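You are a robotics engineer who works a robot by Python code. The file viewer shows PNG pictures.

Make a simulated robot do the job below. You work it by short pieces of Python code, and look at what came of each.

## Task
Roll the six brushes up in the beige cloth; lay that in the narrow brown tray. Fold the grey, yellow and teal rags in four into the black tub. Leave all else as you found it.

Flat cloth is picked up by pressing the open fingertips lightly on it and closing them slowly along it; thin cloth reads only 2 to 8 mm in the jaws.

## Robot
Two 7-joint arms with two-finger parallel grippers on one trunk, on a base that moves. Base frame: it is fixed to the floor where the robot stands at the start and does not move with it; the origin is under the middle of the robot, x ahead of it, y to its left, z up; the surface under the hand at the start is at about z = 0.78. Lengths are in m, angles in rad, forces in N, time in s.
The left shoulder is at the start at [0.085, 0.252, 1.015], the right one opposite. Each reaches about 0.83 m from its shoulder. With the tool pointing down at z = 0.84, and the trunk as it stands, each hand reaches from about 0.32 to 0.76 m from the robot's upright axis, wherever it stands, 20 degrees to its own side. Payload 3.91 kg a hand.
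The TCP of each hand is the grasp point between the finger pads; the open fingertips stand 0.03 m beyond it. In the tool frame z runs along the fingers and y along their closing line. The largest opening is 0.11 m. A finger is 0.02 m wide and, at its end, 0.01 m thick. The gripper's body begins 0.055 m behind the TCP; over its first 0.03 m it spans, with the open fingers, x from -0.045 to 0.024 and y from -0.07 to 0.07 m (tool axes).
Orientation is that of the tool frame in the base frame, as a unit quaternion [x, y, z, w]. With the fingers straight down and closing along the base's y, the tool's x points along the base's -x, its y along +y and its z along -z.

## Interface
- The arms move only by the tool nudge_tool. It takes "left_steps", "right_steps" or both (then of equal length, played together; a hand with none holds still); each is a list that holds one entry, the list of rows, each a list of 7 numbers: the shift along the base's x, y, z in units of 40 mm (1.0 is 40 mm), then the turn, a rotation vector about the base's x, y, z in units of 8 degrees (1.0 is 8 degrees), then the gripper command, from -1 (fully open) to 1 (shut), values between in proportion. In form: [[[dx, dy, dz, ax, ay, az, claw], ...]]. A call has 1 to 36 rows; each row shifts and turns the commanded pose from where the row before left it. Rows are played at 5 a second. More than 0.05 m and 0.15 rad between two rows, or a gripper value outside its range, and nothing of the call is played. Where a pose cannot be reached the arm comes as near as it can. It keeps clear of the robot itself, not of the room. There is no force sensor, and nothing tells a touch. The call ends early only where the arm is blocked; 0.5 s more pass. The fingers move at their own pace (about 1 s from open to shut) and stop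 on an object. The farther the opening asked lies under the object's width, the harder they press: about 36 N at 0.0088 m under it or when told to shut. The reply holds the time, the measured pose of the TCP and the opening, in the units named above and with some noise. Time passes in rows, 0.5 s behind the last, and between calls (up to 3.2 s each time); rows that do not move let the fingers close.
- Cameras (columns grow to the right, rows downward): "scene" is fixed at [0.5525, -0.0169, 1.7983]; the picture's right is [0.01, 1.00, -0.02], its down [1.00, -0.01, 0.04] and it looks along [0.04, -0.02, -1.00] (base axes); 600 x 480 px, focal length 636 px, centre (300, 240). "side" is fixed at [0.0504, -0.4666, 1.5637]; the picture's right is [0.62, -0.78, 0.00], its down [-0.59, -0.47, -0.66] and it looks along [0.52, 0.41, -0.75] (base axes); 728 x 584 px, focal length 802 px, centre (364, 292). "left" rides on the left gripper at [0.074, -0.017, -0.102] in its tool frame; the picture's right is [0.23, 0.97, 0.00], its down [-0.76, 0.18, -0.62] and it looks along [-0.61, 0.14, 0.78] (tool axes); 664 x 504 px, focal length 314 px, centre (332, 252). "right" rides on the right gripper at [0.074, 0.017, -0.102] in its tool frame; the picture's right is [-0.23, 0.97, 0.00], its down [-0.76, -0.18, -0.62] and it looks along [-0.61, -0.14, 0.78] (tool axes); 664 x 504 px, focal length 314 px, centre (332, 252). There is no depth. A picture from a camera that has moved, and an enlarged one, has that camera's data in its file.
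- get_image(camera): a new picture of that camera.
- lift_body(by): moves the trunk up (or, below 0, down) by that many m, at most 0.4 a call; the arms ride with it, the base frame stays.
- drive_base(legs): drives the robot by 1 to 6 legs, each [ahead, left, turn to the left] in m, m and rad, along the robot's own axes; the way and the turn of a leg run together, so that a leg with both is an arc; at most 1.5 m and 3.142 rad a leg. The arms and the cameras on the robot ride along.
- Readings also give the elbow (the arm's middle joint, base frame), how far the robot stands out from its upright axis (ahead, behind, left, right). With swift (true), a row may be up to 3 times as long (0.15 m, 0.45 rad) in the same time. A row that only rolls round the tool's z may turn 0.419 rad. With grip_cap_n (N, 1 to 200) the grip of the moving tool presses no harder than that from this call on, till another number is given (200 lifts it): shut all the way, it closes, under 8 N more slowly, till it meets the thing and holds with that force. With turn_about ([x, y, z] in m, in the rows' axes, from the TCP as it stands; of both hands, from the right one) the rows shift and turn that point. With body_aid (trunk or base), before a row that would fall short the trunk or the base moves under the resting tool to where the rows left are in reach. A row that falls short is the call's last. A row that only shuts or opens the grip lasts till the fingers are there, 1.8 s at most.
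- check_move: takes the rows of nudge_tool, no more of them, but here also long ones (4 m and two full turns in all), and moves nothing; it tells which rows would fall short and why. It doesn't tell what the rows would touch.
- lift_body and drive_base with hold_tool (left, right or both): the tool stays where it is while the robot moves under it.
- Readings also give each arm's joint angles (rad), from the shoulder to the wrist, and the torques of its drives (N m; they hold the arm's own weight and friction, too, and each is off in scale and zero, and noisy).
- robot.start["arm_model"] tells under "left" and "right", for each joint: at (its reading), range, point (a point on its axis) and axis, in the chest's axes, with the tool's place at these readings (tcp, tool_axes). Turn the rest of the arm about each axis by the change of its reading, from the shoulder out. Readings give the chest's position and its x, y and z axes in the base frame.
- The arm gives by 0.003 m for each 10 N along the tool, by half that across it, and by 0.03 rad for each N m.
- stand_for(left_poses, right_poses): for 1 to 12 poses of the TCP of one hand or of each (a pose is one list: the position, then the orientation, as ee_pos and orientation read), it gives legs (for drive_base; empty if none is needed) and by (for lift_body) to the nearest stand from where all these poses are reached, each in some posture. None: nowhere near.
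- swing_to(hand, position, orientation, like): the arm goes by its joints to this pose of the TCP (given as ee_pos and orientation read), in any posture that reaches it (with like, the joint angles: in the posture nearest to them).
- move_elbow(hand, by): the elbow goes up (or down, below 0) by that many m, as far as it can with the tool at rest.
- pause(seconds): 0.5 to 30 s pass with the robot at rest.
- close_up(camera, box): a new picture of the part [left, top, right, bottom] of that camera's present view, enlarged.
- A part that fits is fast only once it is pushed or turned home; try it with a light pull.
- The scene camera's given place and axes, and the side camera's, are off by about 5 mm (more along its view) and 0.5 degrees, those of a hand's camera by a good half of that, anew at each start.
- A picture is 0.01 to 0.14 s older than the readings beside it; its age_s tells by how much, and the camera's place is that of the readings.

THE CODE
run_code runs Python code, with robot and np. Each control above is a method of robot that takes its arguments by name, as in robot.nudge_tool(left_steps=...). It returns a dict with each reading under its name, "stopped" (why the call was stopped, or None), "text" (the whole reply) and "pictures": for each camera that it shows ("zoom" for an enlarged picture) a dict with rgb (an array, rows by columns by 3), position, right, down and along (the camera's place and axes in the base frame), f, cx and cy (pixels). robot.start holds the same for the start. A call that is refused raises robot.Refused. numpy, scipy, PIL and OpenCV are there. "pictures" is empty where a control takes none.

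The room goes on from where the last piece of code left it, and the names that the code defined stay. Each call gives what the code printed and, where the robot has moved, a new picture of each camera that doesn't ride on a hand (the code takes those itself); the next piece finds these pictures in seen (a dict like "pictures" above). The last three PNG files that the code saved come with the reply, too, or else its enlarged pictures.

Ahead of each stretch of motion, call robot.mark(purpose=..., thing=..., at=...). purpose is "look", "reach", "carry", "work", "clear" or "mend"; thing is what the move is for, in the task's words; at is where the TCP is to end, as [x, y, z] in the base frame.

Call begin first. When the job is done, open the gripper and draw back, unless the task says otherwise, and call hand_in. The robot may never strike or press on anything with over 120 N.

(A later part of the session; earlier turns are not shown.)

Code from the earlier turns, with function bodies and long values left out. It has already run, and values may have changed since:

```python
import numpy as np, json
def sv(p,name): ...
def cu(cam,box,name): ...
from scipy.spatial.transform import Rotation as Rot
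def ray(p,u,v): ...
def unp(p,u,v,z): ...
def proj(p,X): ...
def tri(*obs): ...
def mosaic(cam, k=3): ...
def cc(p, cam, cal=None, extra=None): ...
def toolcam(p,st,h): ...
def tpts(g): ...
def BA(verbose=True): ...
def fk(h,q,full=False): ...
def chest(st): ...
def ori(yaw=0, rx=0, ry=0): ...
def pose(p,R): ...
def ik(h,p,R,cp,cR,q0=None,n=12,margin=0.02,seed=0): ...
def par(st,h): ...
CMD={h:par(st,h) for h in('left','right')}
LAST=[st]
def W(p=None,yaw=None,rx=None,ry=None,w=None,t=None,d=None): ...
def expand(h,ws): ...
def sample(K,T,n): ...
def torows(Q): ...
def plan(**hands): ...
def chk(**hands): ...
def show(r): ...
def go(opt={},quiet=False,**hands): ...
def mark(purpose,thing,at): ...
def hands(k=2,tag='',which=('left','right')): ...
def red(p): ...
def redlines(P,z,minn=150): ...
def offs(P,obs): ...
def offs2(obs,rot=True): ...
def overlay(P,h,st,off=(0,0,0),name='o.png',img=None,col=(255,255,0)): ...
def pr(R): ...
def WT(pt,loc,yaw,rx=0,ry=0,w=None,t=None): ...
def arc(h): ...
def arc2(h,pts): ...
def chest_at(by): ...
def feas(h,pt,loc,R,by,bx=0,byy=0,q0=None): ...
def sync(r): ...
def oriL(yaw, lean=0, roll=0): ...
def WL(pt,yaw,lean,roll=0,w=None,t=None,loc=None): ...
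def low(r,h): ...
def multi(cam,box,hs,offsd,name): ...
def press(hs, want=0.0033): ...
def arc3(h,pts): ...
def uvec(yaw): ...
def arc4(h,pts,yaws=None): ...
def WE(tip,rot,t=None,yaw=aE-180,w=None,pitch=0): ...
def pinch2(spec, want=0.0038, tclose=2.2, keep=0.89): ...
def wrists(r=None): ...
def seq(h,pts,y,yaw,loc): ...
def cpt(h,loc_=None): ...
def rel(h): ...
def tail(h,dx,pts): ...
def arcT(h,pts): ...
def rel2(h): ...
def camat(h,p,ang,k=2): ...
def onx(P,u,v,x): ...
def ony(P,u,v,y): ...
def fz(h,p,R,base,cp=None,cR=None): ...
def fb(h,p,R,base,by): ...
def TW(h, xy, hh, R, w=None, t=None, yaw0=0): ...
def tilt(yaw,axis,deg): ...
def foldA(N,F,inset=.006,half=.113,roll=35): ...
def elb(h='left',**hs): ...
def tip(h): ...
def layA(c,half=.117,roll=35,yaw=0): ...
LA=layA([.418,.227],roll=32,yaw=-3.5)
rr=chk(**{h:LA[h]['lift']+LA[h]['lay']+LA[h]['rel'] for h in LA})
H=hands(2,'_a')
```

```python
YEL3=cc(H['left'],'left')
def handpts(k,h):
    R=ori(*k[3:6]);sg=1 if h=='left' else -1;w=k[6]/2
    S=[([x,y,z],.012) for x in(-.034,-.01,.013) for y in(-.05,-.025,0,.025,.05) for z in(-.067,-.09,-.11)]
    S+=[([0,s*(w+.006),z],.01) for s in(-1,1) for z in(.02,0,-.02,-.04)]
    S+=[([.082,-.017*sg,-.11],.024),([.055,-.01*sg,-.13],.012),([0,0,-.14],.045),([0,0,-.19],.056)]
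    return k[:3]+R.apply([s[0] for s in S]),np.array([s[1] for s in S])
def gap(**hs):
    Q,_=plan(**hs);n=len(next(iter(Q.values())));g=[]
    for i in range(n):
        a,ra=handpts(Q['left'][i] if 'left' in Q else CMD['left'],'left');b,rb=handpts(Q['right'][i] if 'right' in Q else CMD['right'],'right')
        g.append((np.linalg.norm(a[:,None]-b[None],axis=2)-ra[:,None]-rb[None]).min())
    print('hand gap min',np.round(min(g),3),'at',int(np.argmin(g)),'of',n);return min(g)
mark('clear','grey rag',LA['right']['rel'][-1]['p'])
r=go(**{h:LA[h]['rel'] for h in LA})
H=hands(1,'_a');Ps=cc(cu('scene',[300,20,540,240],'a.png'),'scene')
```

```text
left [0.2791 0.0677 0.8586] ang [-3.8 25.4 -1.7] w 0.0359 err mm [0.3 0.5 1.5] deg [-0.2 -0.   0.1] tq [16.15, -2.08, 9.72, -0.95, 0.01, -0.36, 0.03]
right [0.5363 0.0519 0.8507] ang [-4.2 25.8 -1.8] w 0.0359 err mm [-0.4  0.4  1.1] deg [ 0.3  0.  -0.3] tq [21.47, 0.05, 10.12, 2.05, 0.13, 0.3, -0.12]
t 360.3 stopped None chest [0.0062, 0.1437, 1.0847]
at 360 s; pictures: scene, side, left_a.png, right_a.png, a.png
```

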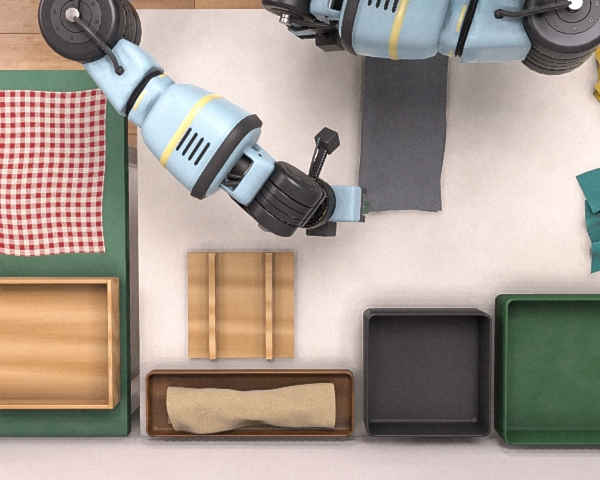

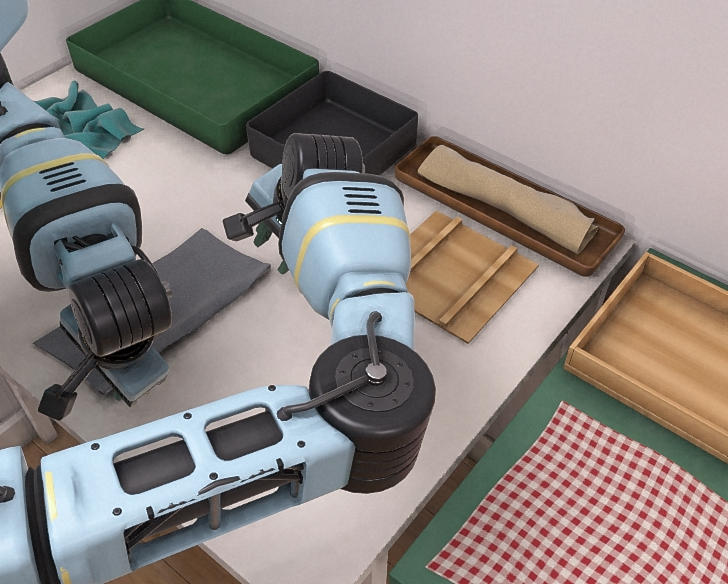

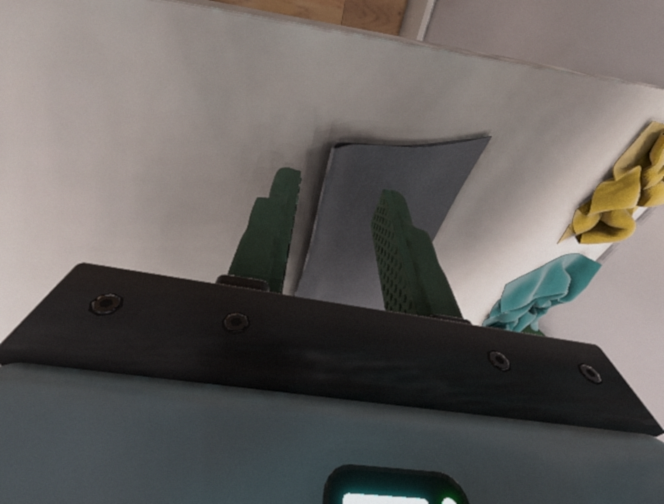

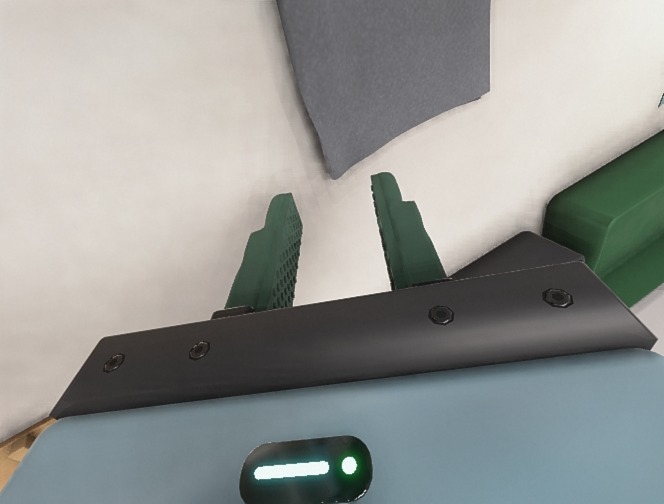

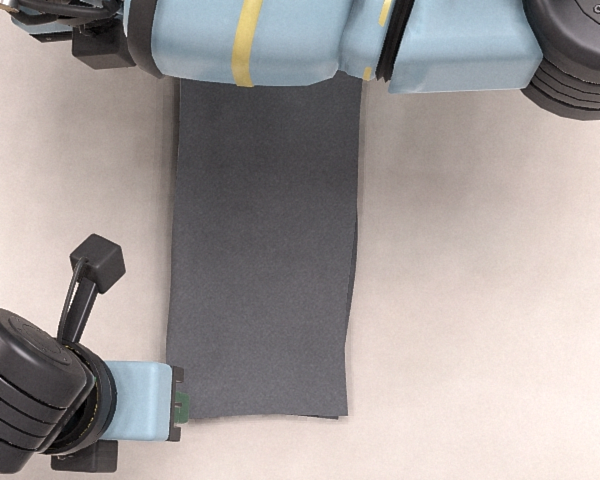

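```python
PL=cc(H['left'],'left');PR=cc(H['right'],'right')
nr,nl=unp(PL,333,146,.79),unp(PL,491,136,.788);fr,fl=unp(PR,335,179,.781),unp(PR,490,92,.78)
print(nr,nl,fr,fl)
for uv in[(180,100),(175,200),(170,300),(167,350),(361,100),(357,200),(354,280),(345,345),(348,415),(200,417)]:print(uv,unp(Ps,*uv,.784).round(4))
def foldB(Lp,Rp,inset=.007,w=.044,lvl=.002):
    u=(Lp-Rp)[:2];u/=np.linalg.norm(u);yaw=np.degrees(np.arctan2(u[1],u[0]))-90;out={}
    for h,p,sg in(('left',Lp[:2]-u*inset,-1),('right',Rp[:2]+u*inset,1)):
        R0=ori(yaw+90*sg,0,0)
        out[h]=dict(pre=[TW(h,p,.035,R0,w=w)],down=[TW(h,p,.008+lvl,R0,t=.5),TW(h,p,-.0025+lvl,R0,t=.6)])
    return out,yaw
Lp=(nl+fl)/2;Rp=(nr+fr)/2;print(Lp,Rp)
FB,yB=foldB(Lp,Rp)
wl=[W([.335,.17,.885],-40,10,0,t=1.3),dict(FB['left']['pre'][0],t=1.5)]
wr=[W([.49,.045,.88],40,10,0,t=1.3),dict(FB['right']['pre'][0],t=1.5)]
gap(left=wl,right=wr);rr=chk(left=wl+FB['left']['down'],right=wr+FB['right']['down']);o=elb(left=wl,right=wr)
```

```text
[0.2734 0.0961 0.79  ] [0.268  0.2245 0.788 ] [0.5489 0.0835 0.781 ] [0.5441 0.2085 0.78  ]
(180, 100) [0.3142 0.0932 0.784 ]
(175, 200) [0.3862 0.0889 0.784 ]
(170, 300) [0.4585 0.0846 0.784 ]
(167, 350) [0.4948 0.082  0.784 ]
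(361, 100) [0.316  0.2243 0.784 ]
(357, 200) [0.388 0.221 0.784]
(354, 280) [0.4458 0.2185 0.784 ]
(345, 345) [0.4929 0.2117 0.784 ]
(348, 415) [0.5438 0.2136 0.784 ]
(200, 417) [0.5439 0.1056 0.784 ]
[0.4061 0.2165 0.784 ] [0.4112 0.0898 0.7855]
hand gap min 0.001 at 16 of 17
22 rows: every row is in reach
left elbow y max 0.51 end [0.337 0.51  1.056] z min 1.056 wrist y max 0.209
at 360 s; pictures: scene, side
```

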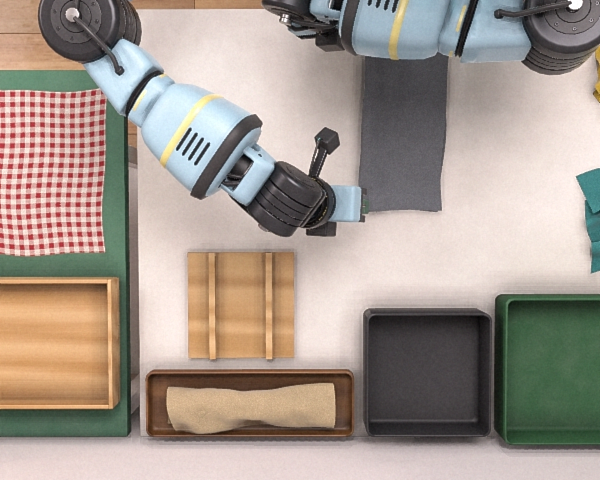

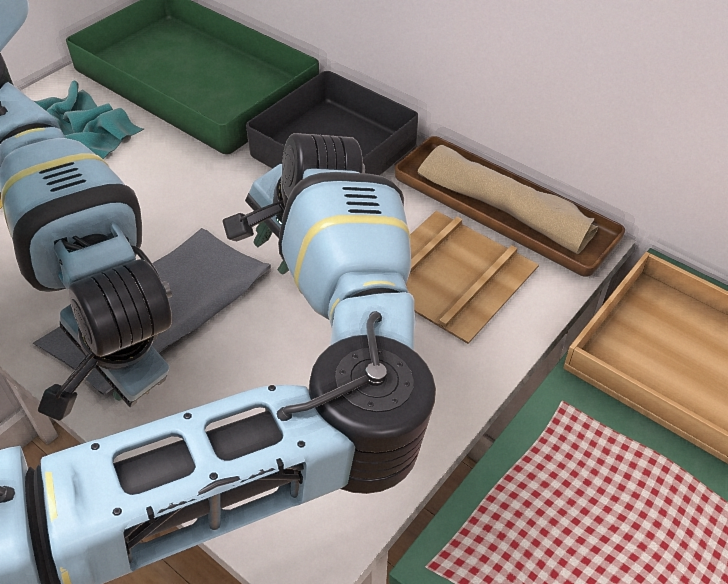

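```python
def oriB(h,yaw,lean=0,out=4):
    # second-fold grip: closing along the strip; wrist tilted outward by out; lean<0: fingers point ahead
    sg=1 if h=='left' else -1
    return Rot.from_euler('z',yaw,degrees=True)*Rot.from_euler('y',lean,degrees=True)*Rot.from_euler('x',-sg*out,degrees=True)*ori(-90*sg,0,0)
def foldB(Lp,Rp,inset=.009,w=.048,lvl=.002):
    Lp,Rp=np.array(Lp[:2]),np.array(Rp[:2]);u=(Lp-Rp)/np.linalg.norm(Lp-Rp);yaw=np.degrees(np.arctan2(u[1],u[0]))-90;out={}
    for h,p in(('left',Lp-u*inset),('right',Rp+u*inset)):
        R0=oriB(h,yaw)
        out[h]=dict(pre=[TW(h,p,.035,R0,w=w)],down=[TW(h,p,.008+lvl,R0,t=.5),TW(h,p,-.0025+lvl,R0,t=.6)])
    return out,yaw
FB,yB=foldB([.412,.2200],[.4052,.0878]);print(yB,FB['left']['pre'],FB['right']['pre'])
wl=[W([.335,.17,.885],-40,8,0,t=1.3),dict(FB['left']['pre'][0],t=1.5)]
wr=[W([.49,.045,.88],40,12,0,t=1.3),dict(FB['right']['pre'][0],t=1.5)]
g=gap(left=wl,right=wr);rr=chk(left=wl+FB['left']['down'],right=wr+FB['right']['down']);assert 'every row' in rr['text'] and g>.012
mark('reach','grey rag',FB['left']['down'][-1]['p']);r=go(left=wl,right=wr)
H=hands(1,'_a')
for h in H:
    st=dict(r);st[h+'_ee_pos']=FB[h]['down'][-1]['p']+[0,0,.0025];overlay(cc(H[h],h),h,st,name=h+'_a.png')
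```

```text
-2.9445403600367825 [{'p': array([0.4116, 0.2131, 0.8499]), 'yaw': np.float64(-92.9517179276033), 'rx': np.float64(-3.994710323235871), 'ry': np.float64(0.20581081099211007), 'w': 0.048, 't': None, 'd': None}] [{'p': array([0.4056, 0.0947, 0.8424]), 'yaw': np.float64(87.04828207239669), 'rx': np.float64(3.9947103232358963), 'ry': np.float64(-0.20581081099209736), 'w': 0.048, 't': None, 'd': None}]
hand gap min 0.029 at 13 of 18
23 rows: every row is in reach
left [0.4117 0.2133 0.851 ] ang [-92.8  -4.    0.3] w 0.0478 err mm [0.1 0.2 1.1] deg [0.  0.1 0.1] tq [18.56, -2.59, 10.52, -0.19, -0.02, 0.06, 0.07]
right [0.4053 0.0955 0.8434] ang [87.  4. -0.] w 0.0483 err mm [-0.3  0.8  1. ] deg [-0.   0.2 -0. ] tq [18.44, -1.62, 9.3, 0.86, -0.14, 0.12, -0.14]
t 364.3 stopped None chest [0.0059, 0.1438, 1.0853]
at 364 s; pictures: scene, side, left_a.png, right_a.png
```

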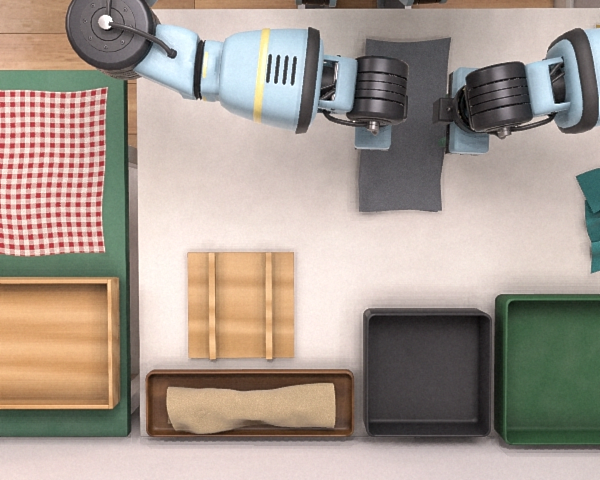

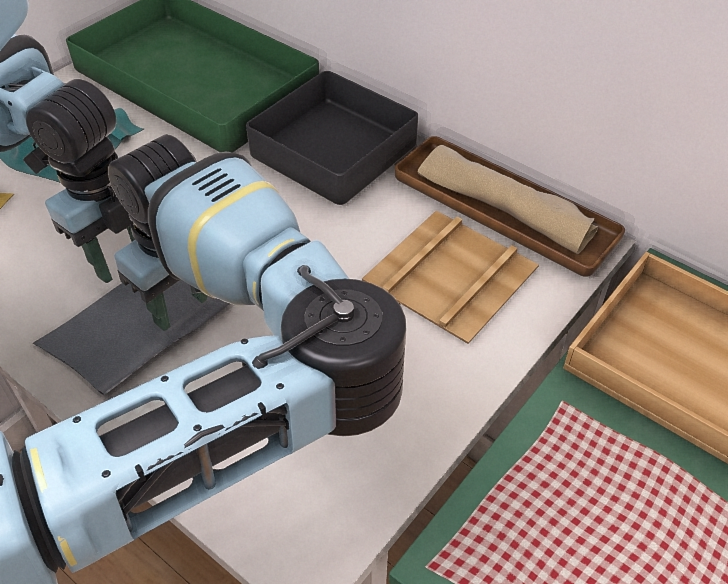

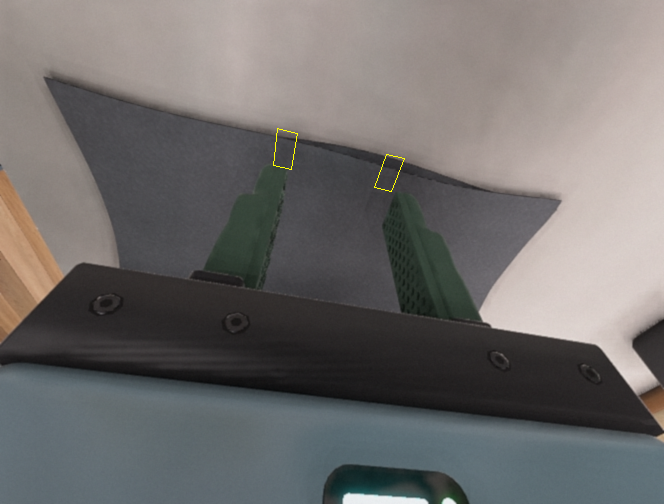

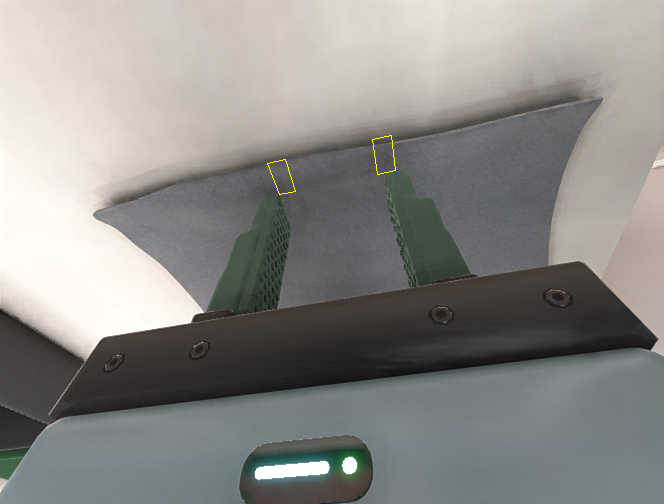

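```python
FB,yB=foldB([.4118,.2172],[.4053,.0888])
r=go(**{h:FB[h]['down'] for h in FB});print(low(r,'left'),low(r,'right'))
H=hands(1,'_a')
```

```text
left [0.412  0.2106 0.8178] ang [-92.8  -4.    0.3] w 0.0478 err mm [0.5 0.3 3.4] deg [0.  0.1 0.1] tq [17.29, -2.36, 8.55, 0.11, 0.02, 0.05, 0.0]
right [0.4055 0.0959 0.8085] ang [87.  4. -0.] w 0.0483 err mm [-0.1  0.2  1.6] deg [-0.   0.2 -0.1] tq [18.55, -0.7, 9.33, 1.96, -0.13, 0.03, -0.24]
t 365.8 stopped None chest [0.0059, 0.144, 1.0839]
(array([[0.3854, 0.2193, 0.7873],
       [0.4392, 0.2167, 0.7871]]), np.float64(-0.14)) (array([[0.4321, 0.0871, 0.7778],
       [0.3779, 0.0899, 0.778 ]]), np.float64(0.18))
at 366 s; pictures: scene, side, left_a.png, right_a.png
```

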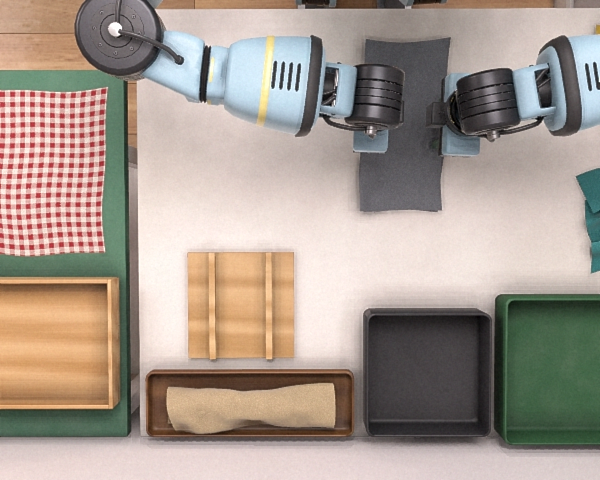

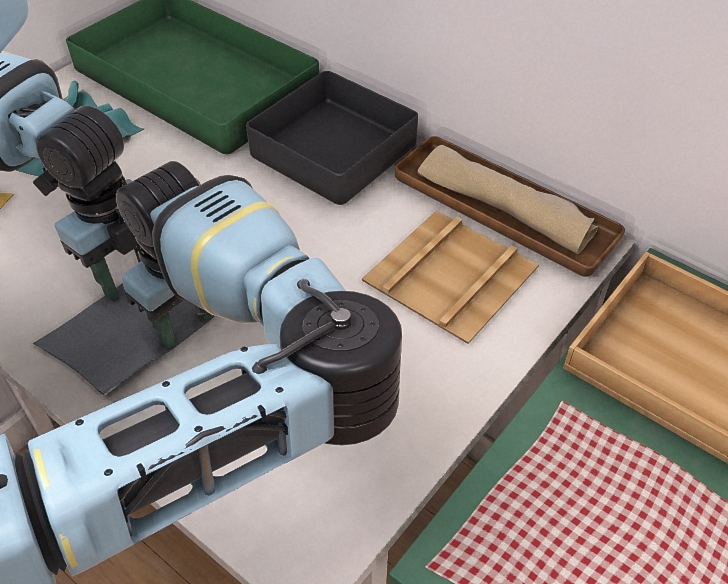

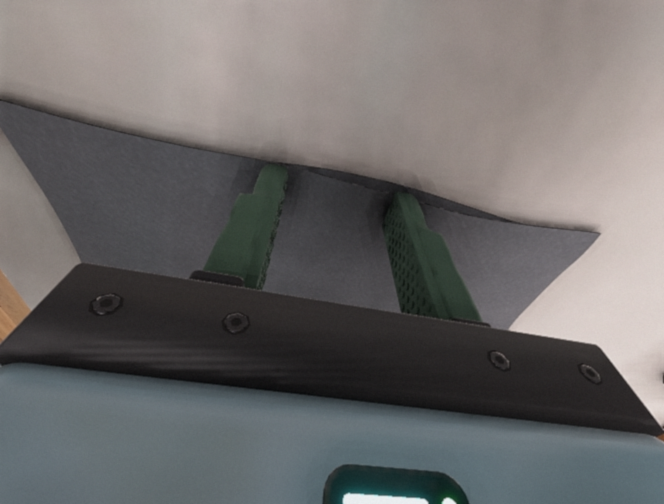

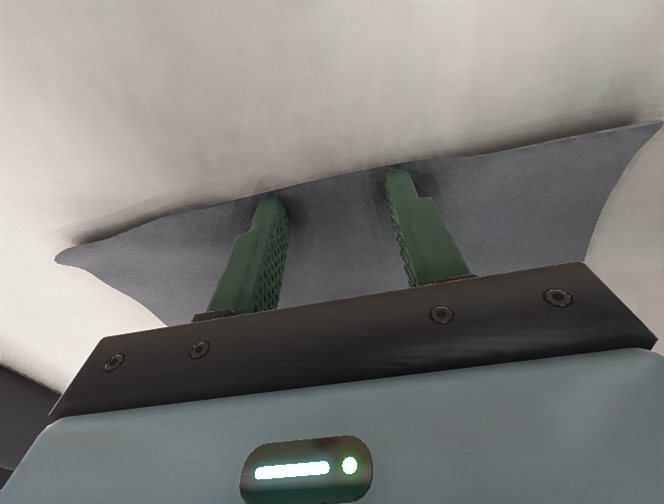

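```python
r=pinch2({'left':(0,0),'right':(0,0)},want=.0044,tclose=2.4)
H=hands(2,'_a');Ps=cc(cu('scene',[300,20,540,240],'a.png'),'scene')
```

```text
14 rows: every row is in reach
left [0.4114 0.21   0.8176] ang [-92.6  -4.2   0.4] w 0.0038 err mm [-0.1 -0.3  4.2] deg [-0.2  0.2  0.3] tq [16.06, -1.27, 7.68, -0.18, -0.16, -0.27, -0.04]
right [0.4055 0.0965 0.8084] ang [86.9  4.4 -0.3] w 0.0032 err mm [-0.1  0.8  4.3] deg [ 0.4 -0.1 -0.2] tq [16.82, -1.14, 6.54, 1.64, -0.14, -0.25, -0.2]
t 370.0 stopped None chest [0.0055, 0.144, 1.0838]
at 370 s; pictures: scene, side, left_a.png, right_a.png, a.png
```

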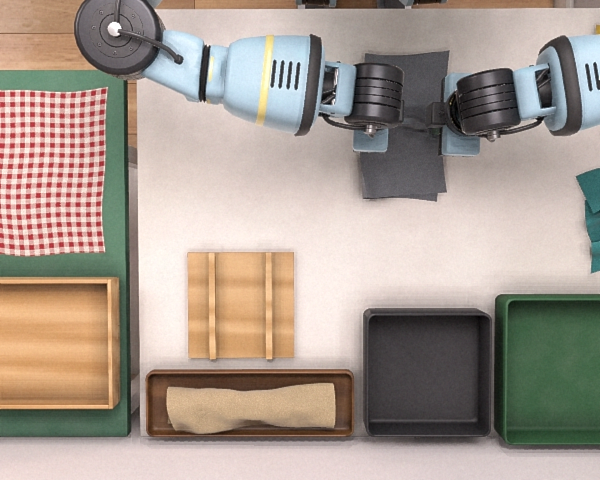

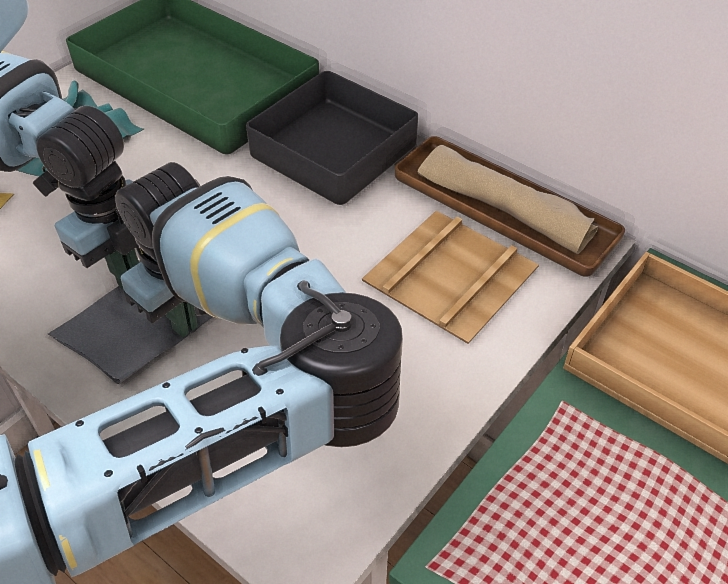

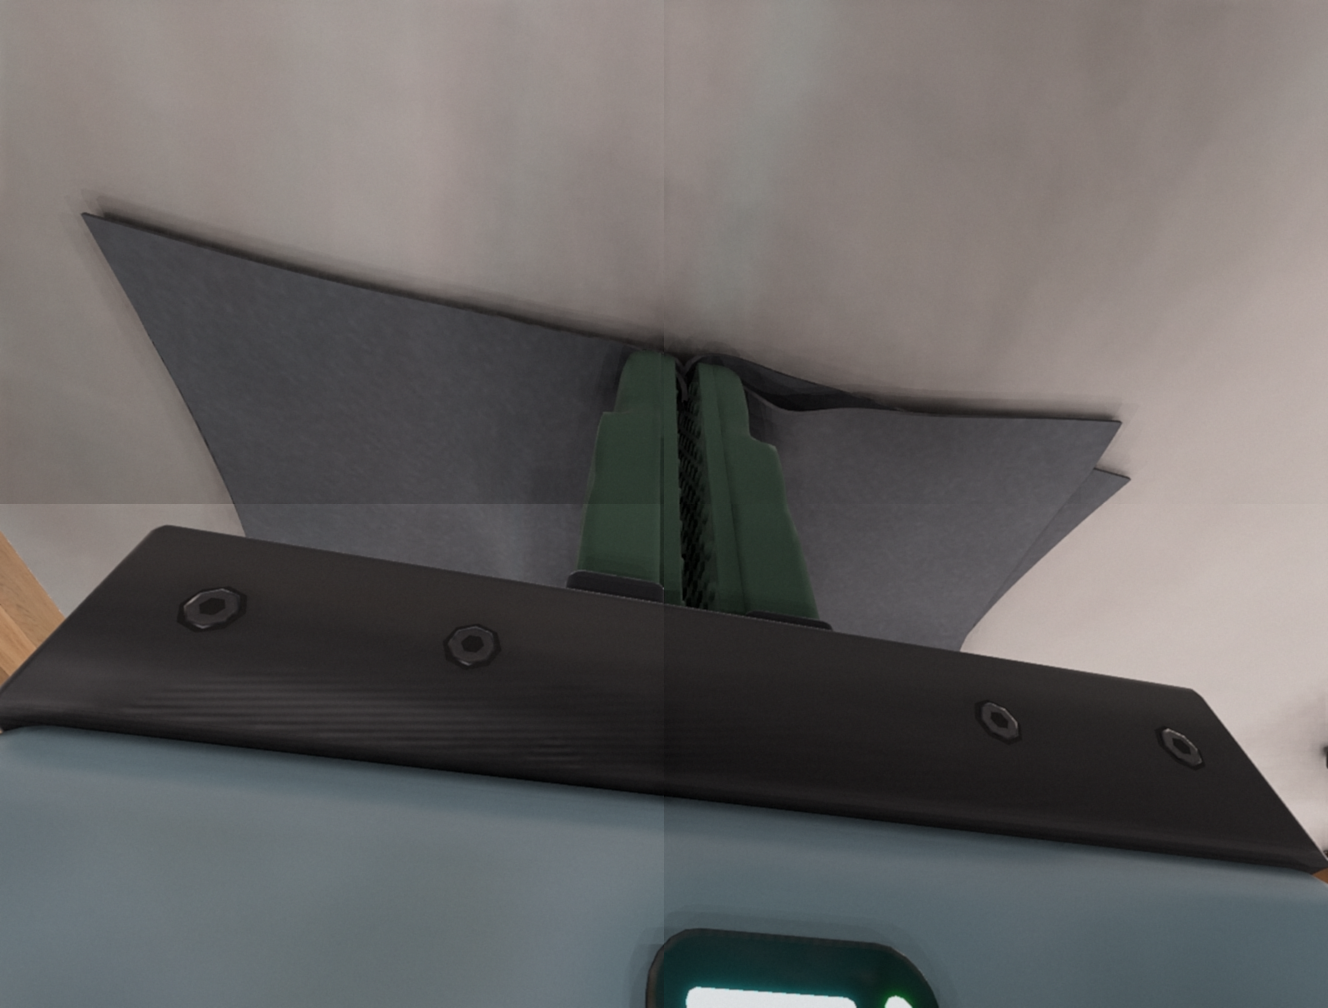

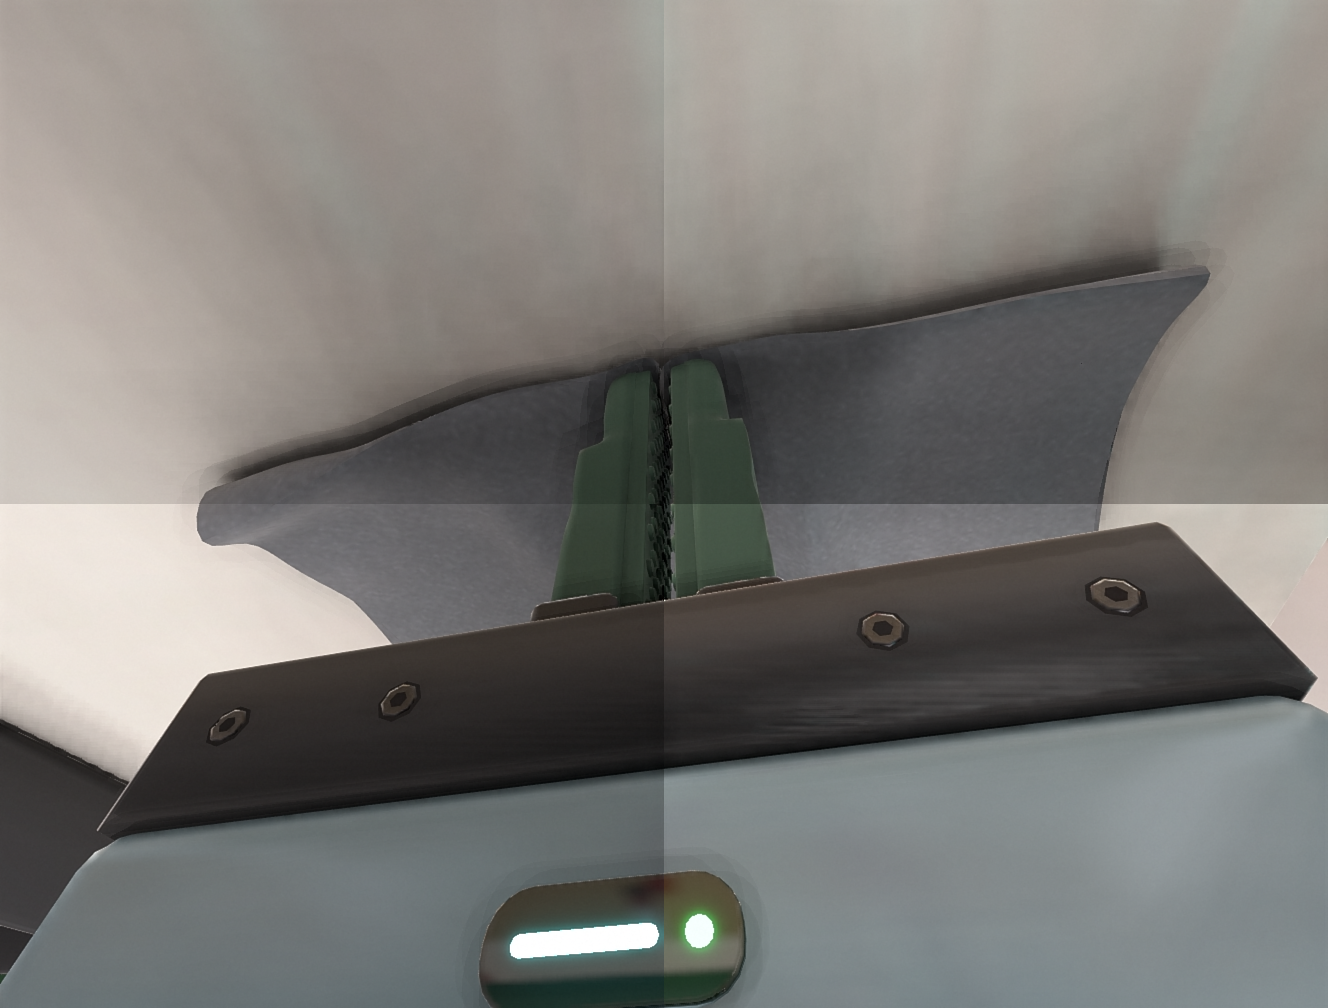

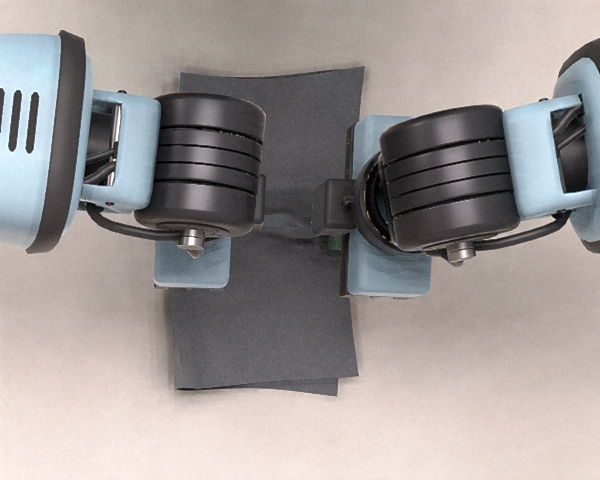

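```python
def pairW(c,hh,yaw,lean,L,t=None,w=None,out=4):
    u=uvec(yaw)[:2]
    return {h:TW(h,np.array(c)+sg*u*L/2,hh,oriB(h,yaw,lean,out),w=w,t=t) for h,sg in(('left',1),('right',-1))}
def pairs(lst):
    return {h:[p[h] for p in lst] for h in('left','right')}
cB=(tip('left')+tip('right'))[:2]/2;LB=np.linalg.norm((tip('left')-tip('right'))[:2]);print(cB,LB)
up=pairs([pairW(cB,.02,yB,0,LB,t=.5),pairW(cB+[.003,.002],.11,yB,0,LB,t=1.1),pairW([.47,.172],.205,0,-8,LB,t=1.3)])
rr=chk(**up);gap(**up);assert 'every row' in rr['text']
mark('carry','grey rag',[.75,.18,.83]);r=go(**up)
H=hands(2,'_a');Pd=cc(cu('side',[0,120,300,360],'b.png'),'side')
```

```text
[0.4085 0.153 ] 0.11056441965022826
15 rows: every row is in reach
hand gap min 0.029 at 11 of 16
left [0.4661 0.2293 1.0214] ang [-89.7  -4.4  -7.8] w 0.0038 err mm [ 0.3 -0.1  1.8] deg [-0.4  0.2  0.2] tq [19.74, -1.74, 10.0, -2.03, -0.4, -0.2, 0.0]
right [0.4657 0.1149 1.0134] ang [89.6  4.2 -7.5] w 0.0032 err mm [-0.1  0.3  1.3] deg [ 0.2  0.6 -0.3] tq [20.36, -0.32, 8.72, -0.29, -0.34, -0.19, -0.22]
t 373.5 stopped None chest [0.0058, 0.1438, 1.0859]
at 374 s; pictures: scene, side, left_a.png, right_a.png, b.png
```

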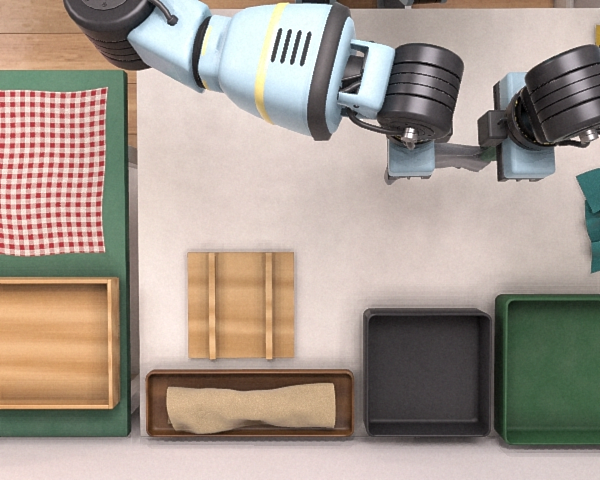

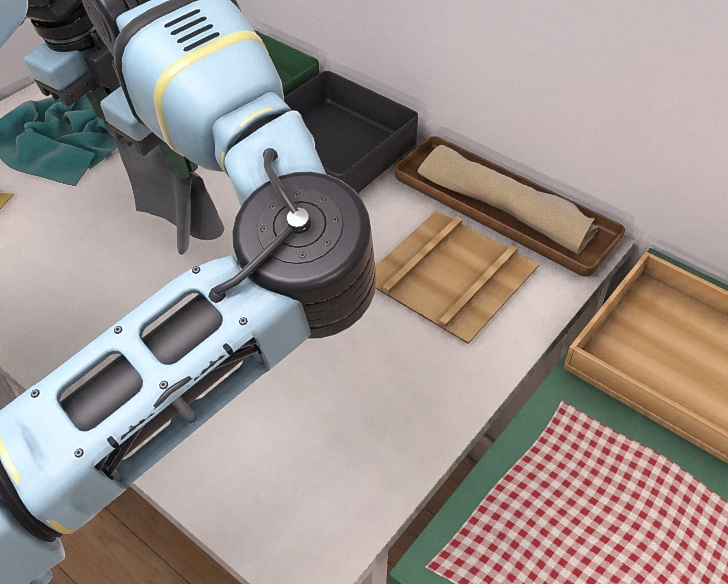

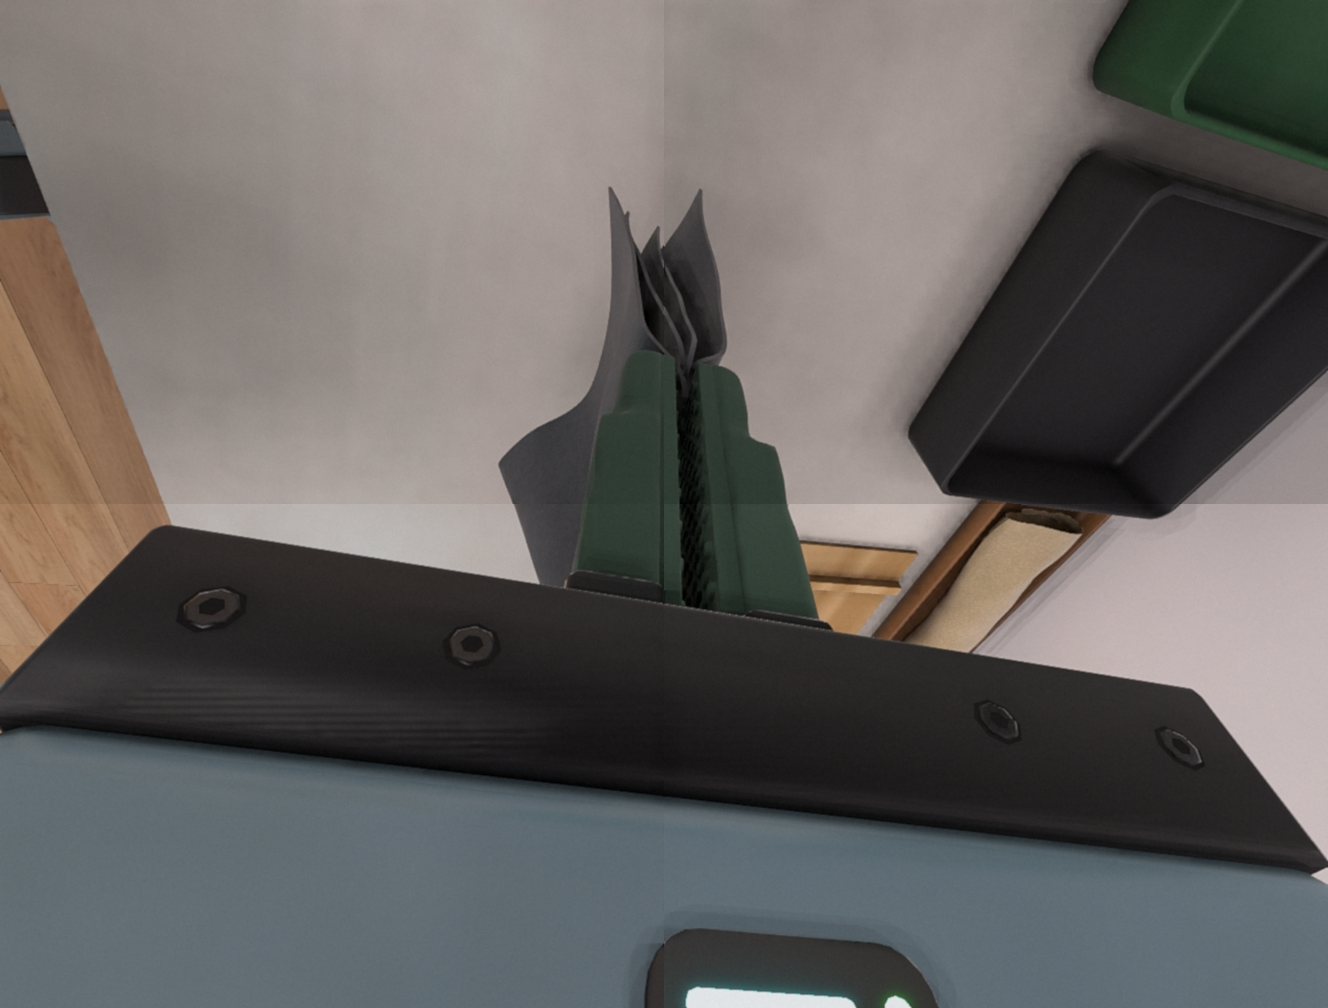

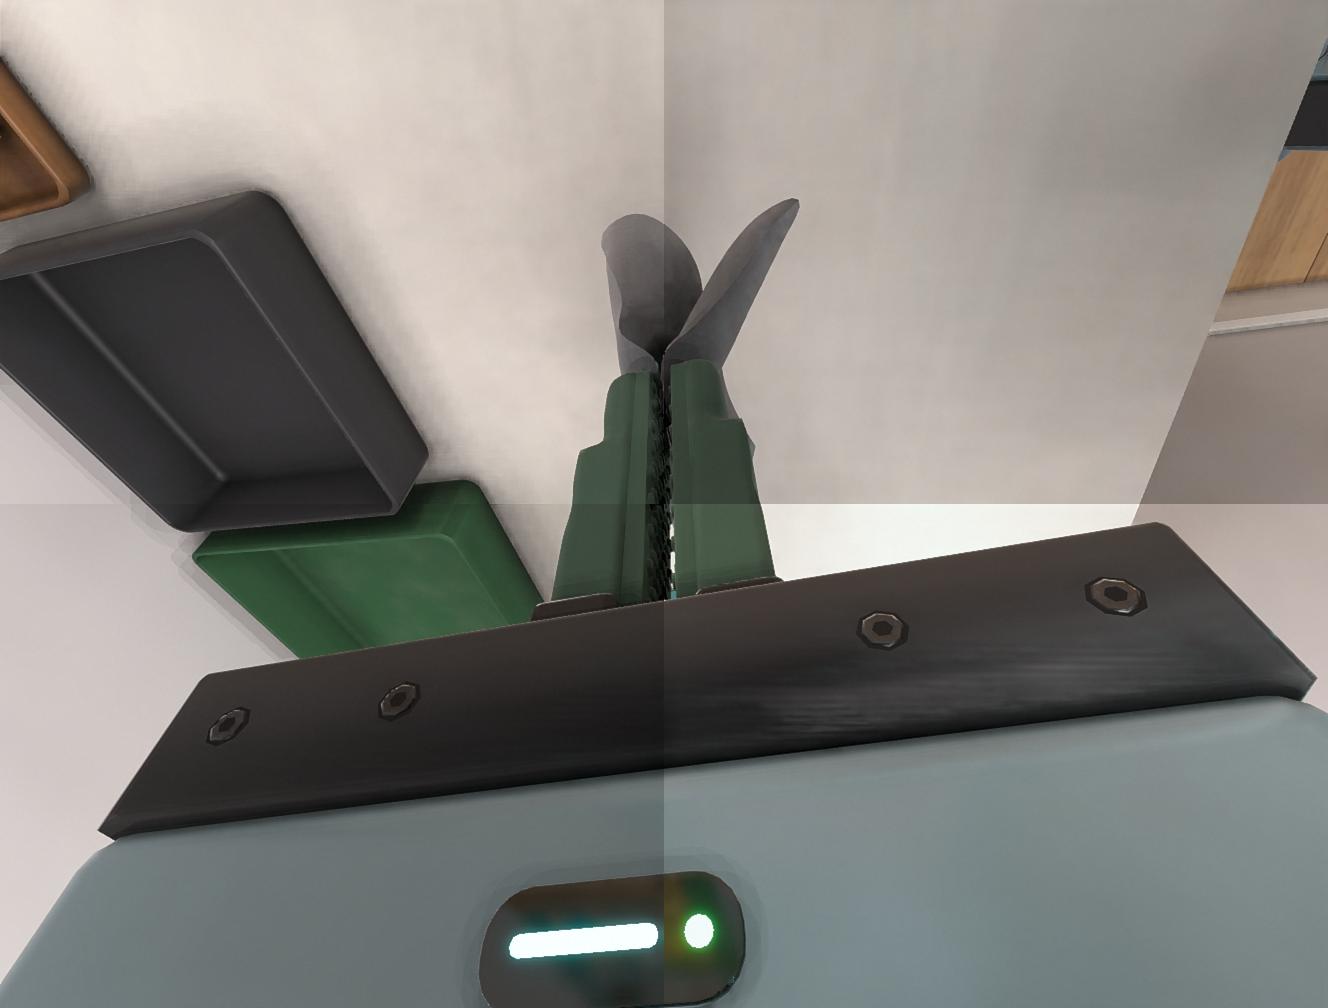

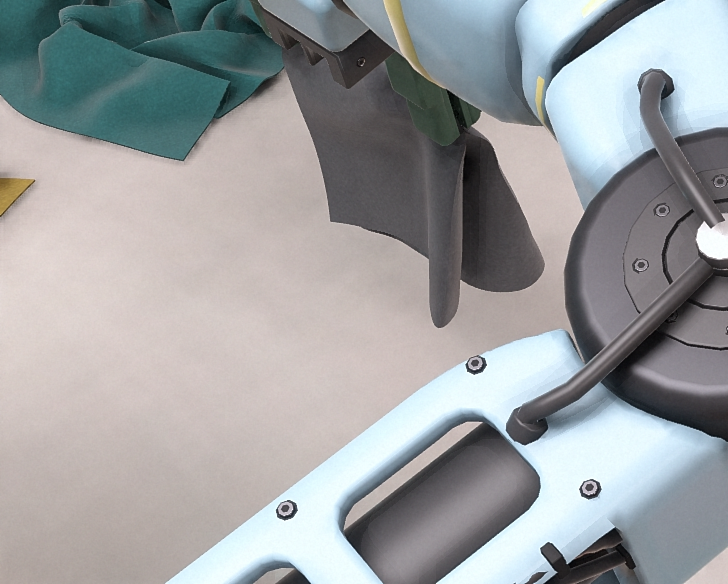

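```python
print(LAST[0]['left_elbow'],LAST[0]['robot x, y, heading'])
r=robot.drive_base(legs=[[.125,.02,0]]);sync(r);show(r);print(r['robot x, y, heading'],r['left_elbow']);assert not r['stopped']
over=pairs([pairW([.73,.183],.205,0,-24,LB,t=1.3),pairW([.825,.18],.195,0,-38,LB,t=1.3)])
rr=chk(**over);gap(**over);assert 'every row' in rr['text']
r=go(**over)
r=robot.pause(seconds=.5);H=hands(1,'_a');Pd=cc(cu('side',[220,20,460,212],'b.png'),'side')
```

```text
[0.3241, 0.523, 1.148] [-0.0474, 0.1444, 0.0]
left [0.5919 0.2492 1.0208] ang [-89.7  -4.3  -7.7] w 0.0038 err mm [0. 0. 0.] deg [ 0. -0.  0.] tq [19.23, -1.33, 10.21, -2.17, -0.23, -0.14, -0.03]
right [0.5917 0.1355 1.0128] ang [89.6  4.2 -7.5] w 0.0032 err mm [0. 0. 0.] deg [-0. -0.  0.] tq [19.97, -0.67, 8.8, -0.5, -0.27, -0.17, -0.23]
t 375.8 stopped None chest [0.1319, 0.1641, 1.0859]
[0.0703, 0.1621, -0.0] [0.4491, 0.5431, 1.1479]
13 rows: every row is in reach
hand gap min 0.029 at 13 of 14
left [0.8058 0.2371 1.0037] ang [-90.1  -4.1 -38.2] w 0.0035 err mm [-0.8 -0.3  0.1] deg [ 0.  -0.2 -0.1] tq [23.71, -0.3, 9.16, -1.44, -0.69, 0.18, 0.0]
right [0.8067 0.1224 0.9966] ang [ 90.3   3.9 -37.8] w 0.0032 err mm [ 0.1 -0.2  0.5] deg [-0.3  0.2  0.2] tq [23.82, 0.14, 8.59, -0.18, -0.6, 0.38, -0.32]
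t 379.5 stopped None chest [0.1314, 0.164, 1.085]
at 381 s; pictures: scene, side, left_a.png, right_a.png, b.png
```

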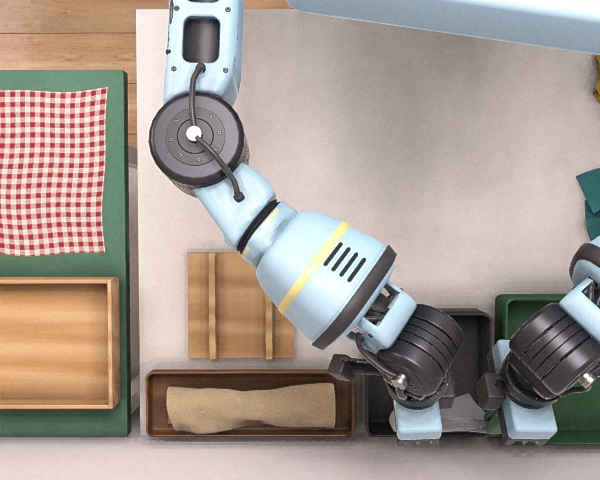

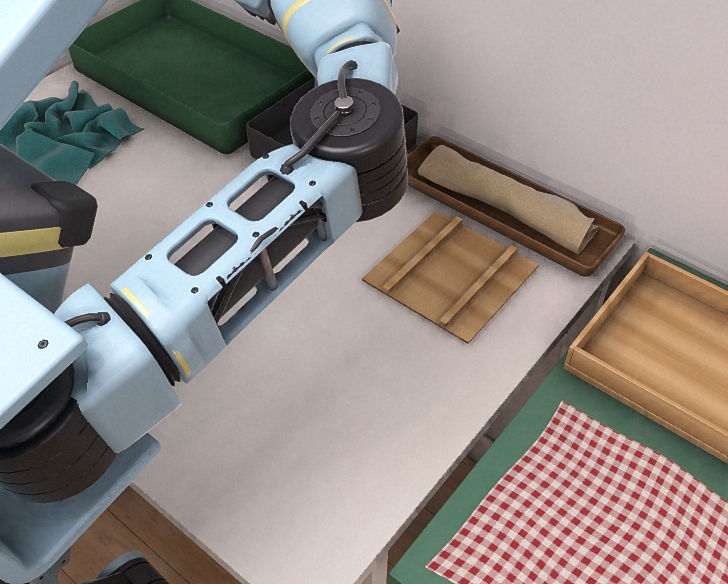

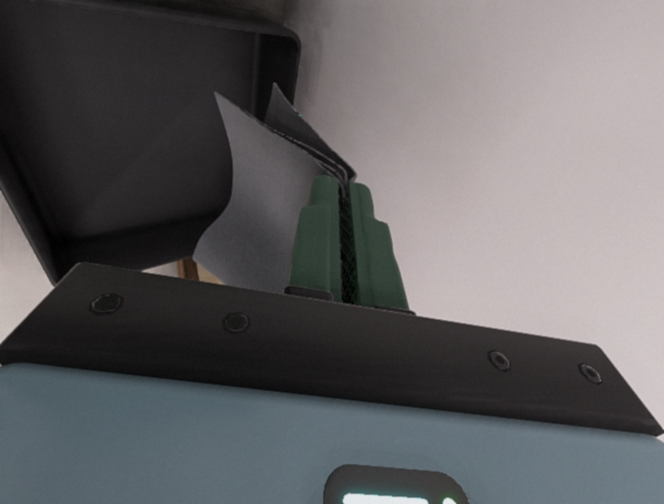

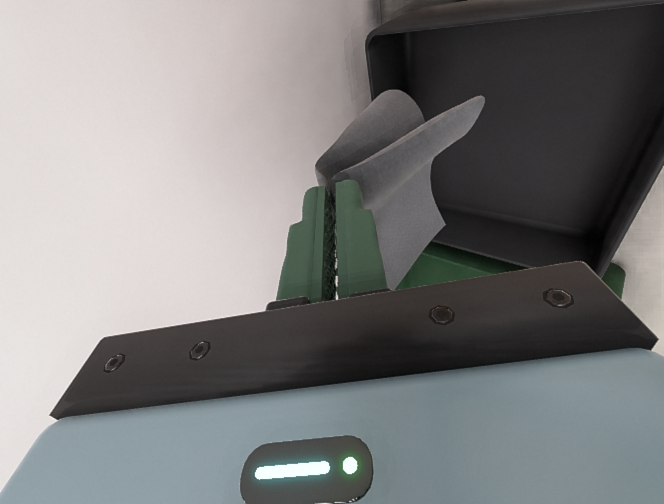

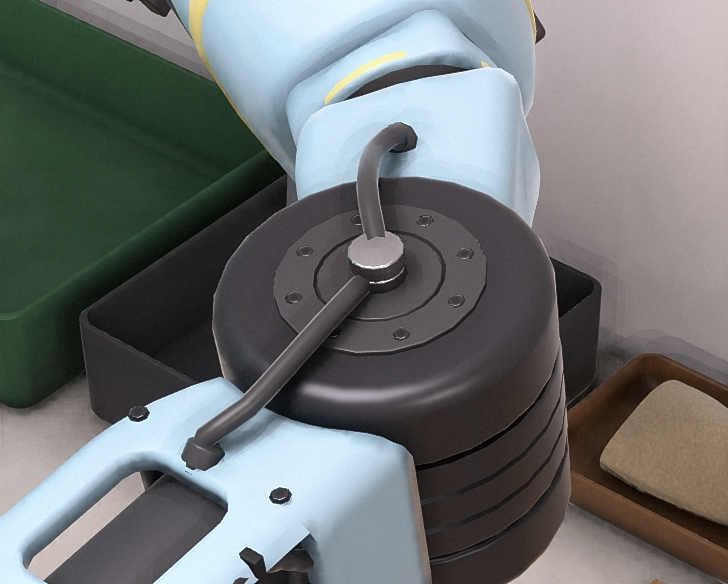

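```python
PL=cc(H['left'],'left');PR=cc(H['right'],'right')
print('near R',tri((PR,484,97),(PL,195,256)),'near L',tri((PL,214,91),(PR,445,225)))
for z in(.855,.865):print('far L',unp(PL,274,83,z+.005).round(4),'far R',unp(PR,395,90,z-.003).round(4),unp(PR,372,100,z-.003).round(4))
print(tip('left'),tip('right'))
print('tub far-right top',unp(PR,367,40,.836).round(4),'far-left top',unp(PL,298,40,.845).round(4))
```

```text
near R (array([0.7903, 0.1135, 0.8749]), [0.0006, 0.0006]) near L (array([0.8197, 0.2325, 0.8494]), [0.0, 0.0])
far L [0.8576 0.2421 0.86  ] far R [0.8571 0.1171 0.852 ] [0.8774 0.1241 0.852 ]
far L [0.8515 0.2455 0.87  ] far R [0.8513 0.1136 0.862 ] [0.8707 0.1203 0.862 ]
[0.825  0.2353 0.98  ] [0.825  0.1247 0.9725]
tub far-right top [0.8857 0.0881 0.836 ] far-left top [0.8826 0.2659 0.845 ]
at 381 s; pictures: none, as the robot has not moved
```

```python
yT=.1805
p1=pairs([pairW([.832,yT],.148,0,-38,LB,t=.8),pairW([.853,yT],.131,0,-40,LB,t=.6),pairW([.836,yT],.113,0,-40,LB,t=.7),pairW([.805,yT],.096,0,-38,LB,t=.6)])
p2=pairs([pairW([.777,yT],.07,0,-33,LB,t=.6),pairW([.756,yT],.042,0,-25,LB,t=.6),pairW([.748,yT],.022,0,-18,LB,t=.6)])
rr=chk(**{h:p1[h]+p2[h] for h in p1});assert 'every row' in rr['text']
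r=go(**p1);H=hands(2,'_a')
```

```text
23 rows: every row is in reach
left [0.7865 0.2381 0.9045] ang [-89.9  -4.2 -38.1] w 0.0035 err mm [-0.1  0.2 -0.1] deg [-0.2 -0.1 -0.1] tq [22.94, -1.64, 9.56, -1.32, -0.76, 0.03, 0.04]
right [0.7864 0.1231 0.8967] ang [ 90.    4.2 -37.9] w 0.0032 err mm [-0.2 -0.  -0.4] deg [0.2 0.1 0.1] tq [23.67, -0.69, 8.85, -0.17, -0.6, 0.08, -0.28]
t 383.7 stopped None chest [0.1314, 0.164, 1.0852]
at 384 s; pictures: scene, side, left_a.png, right_a.png
```

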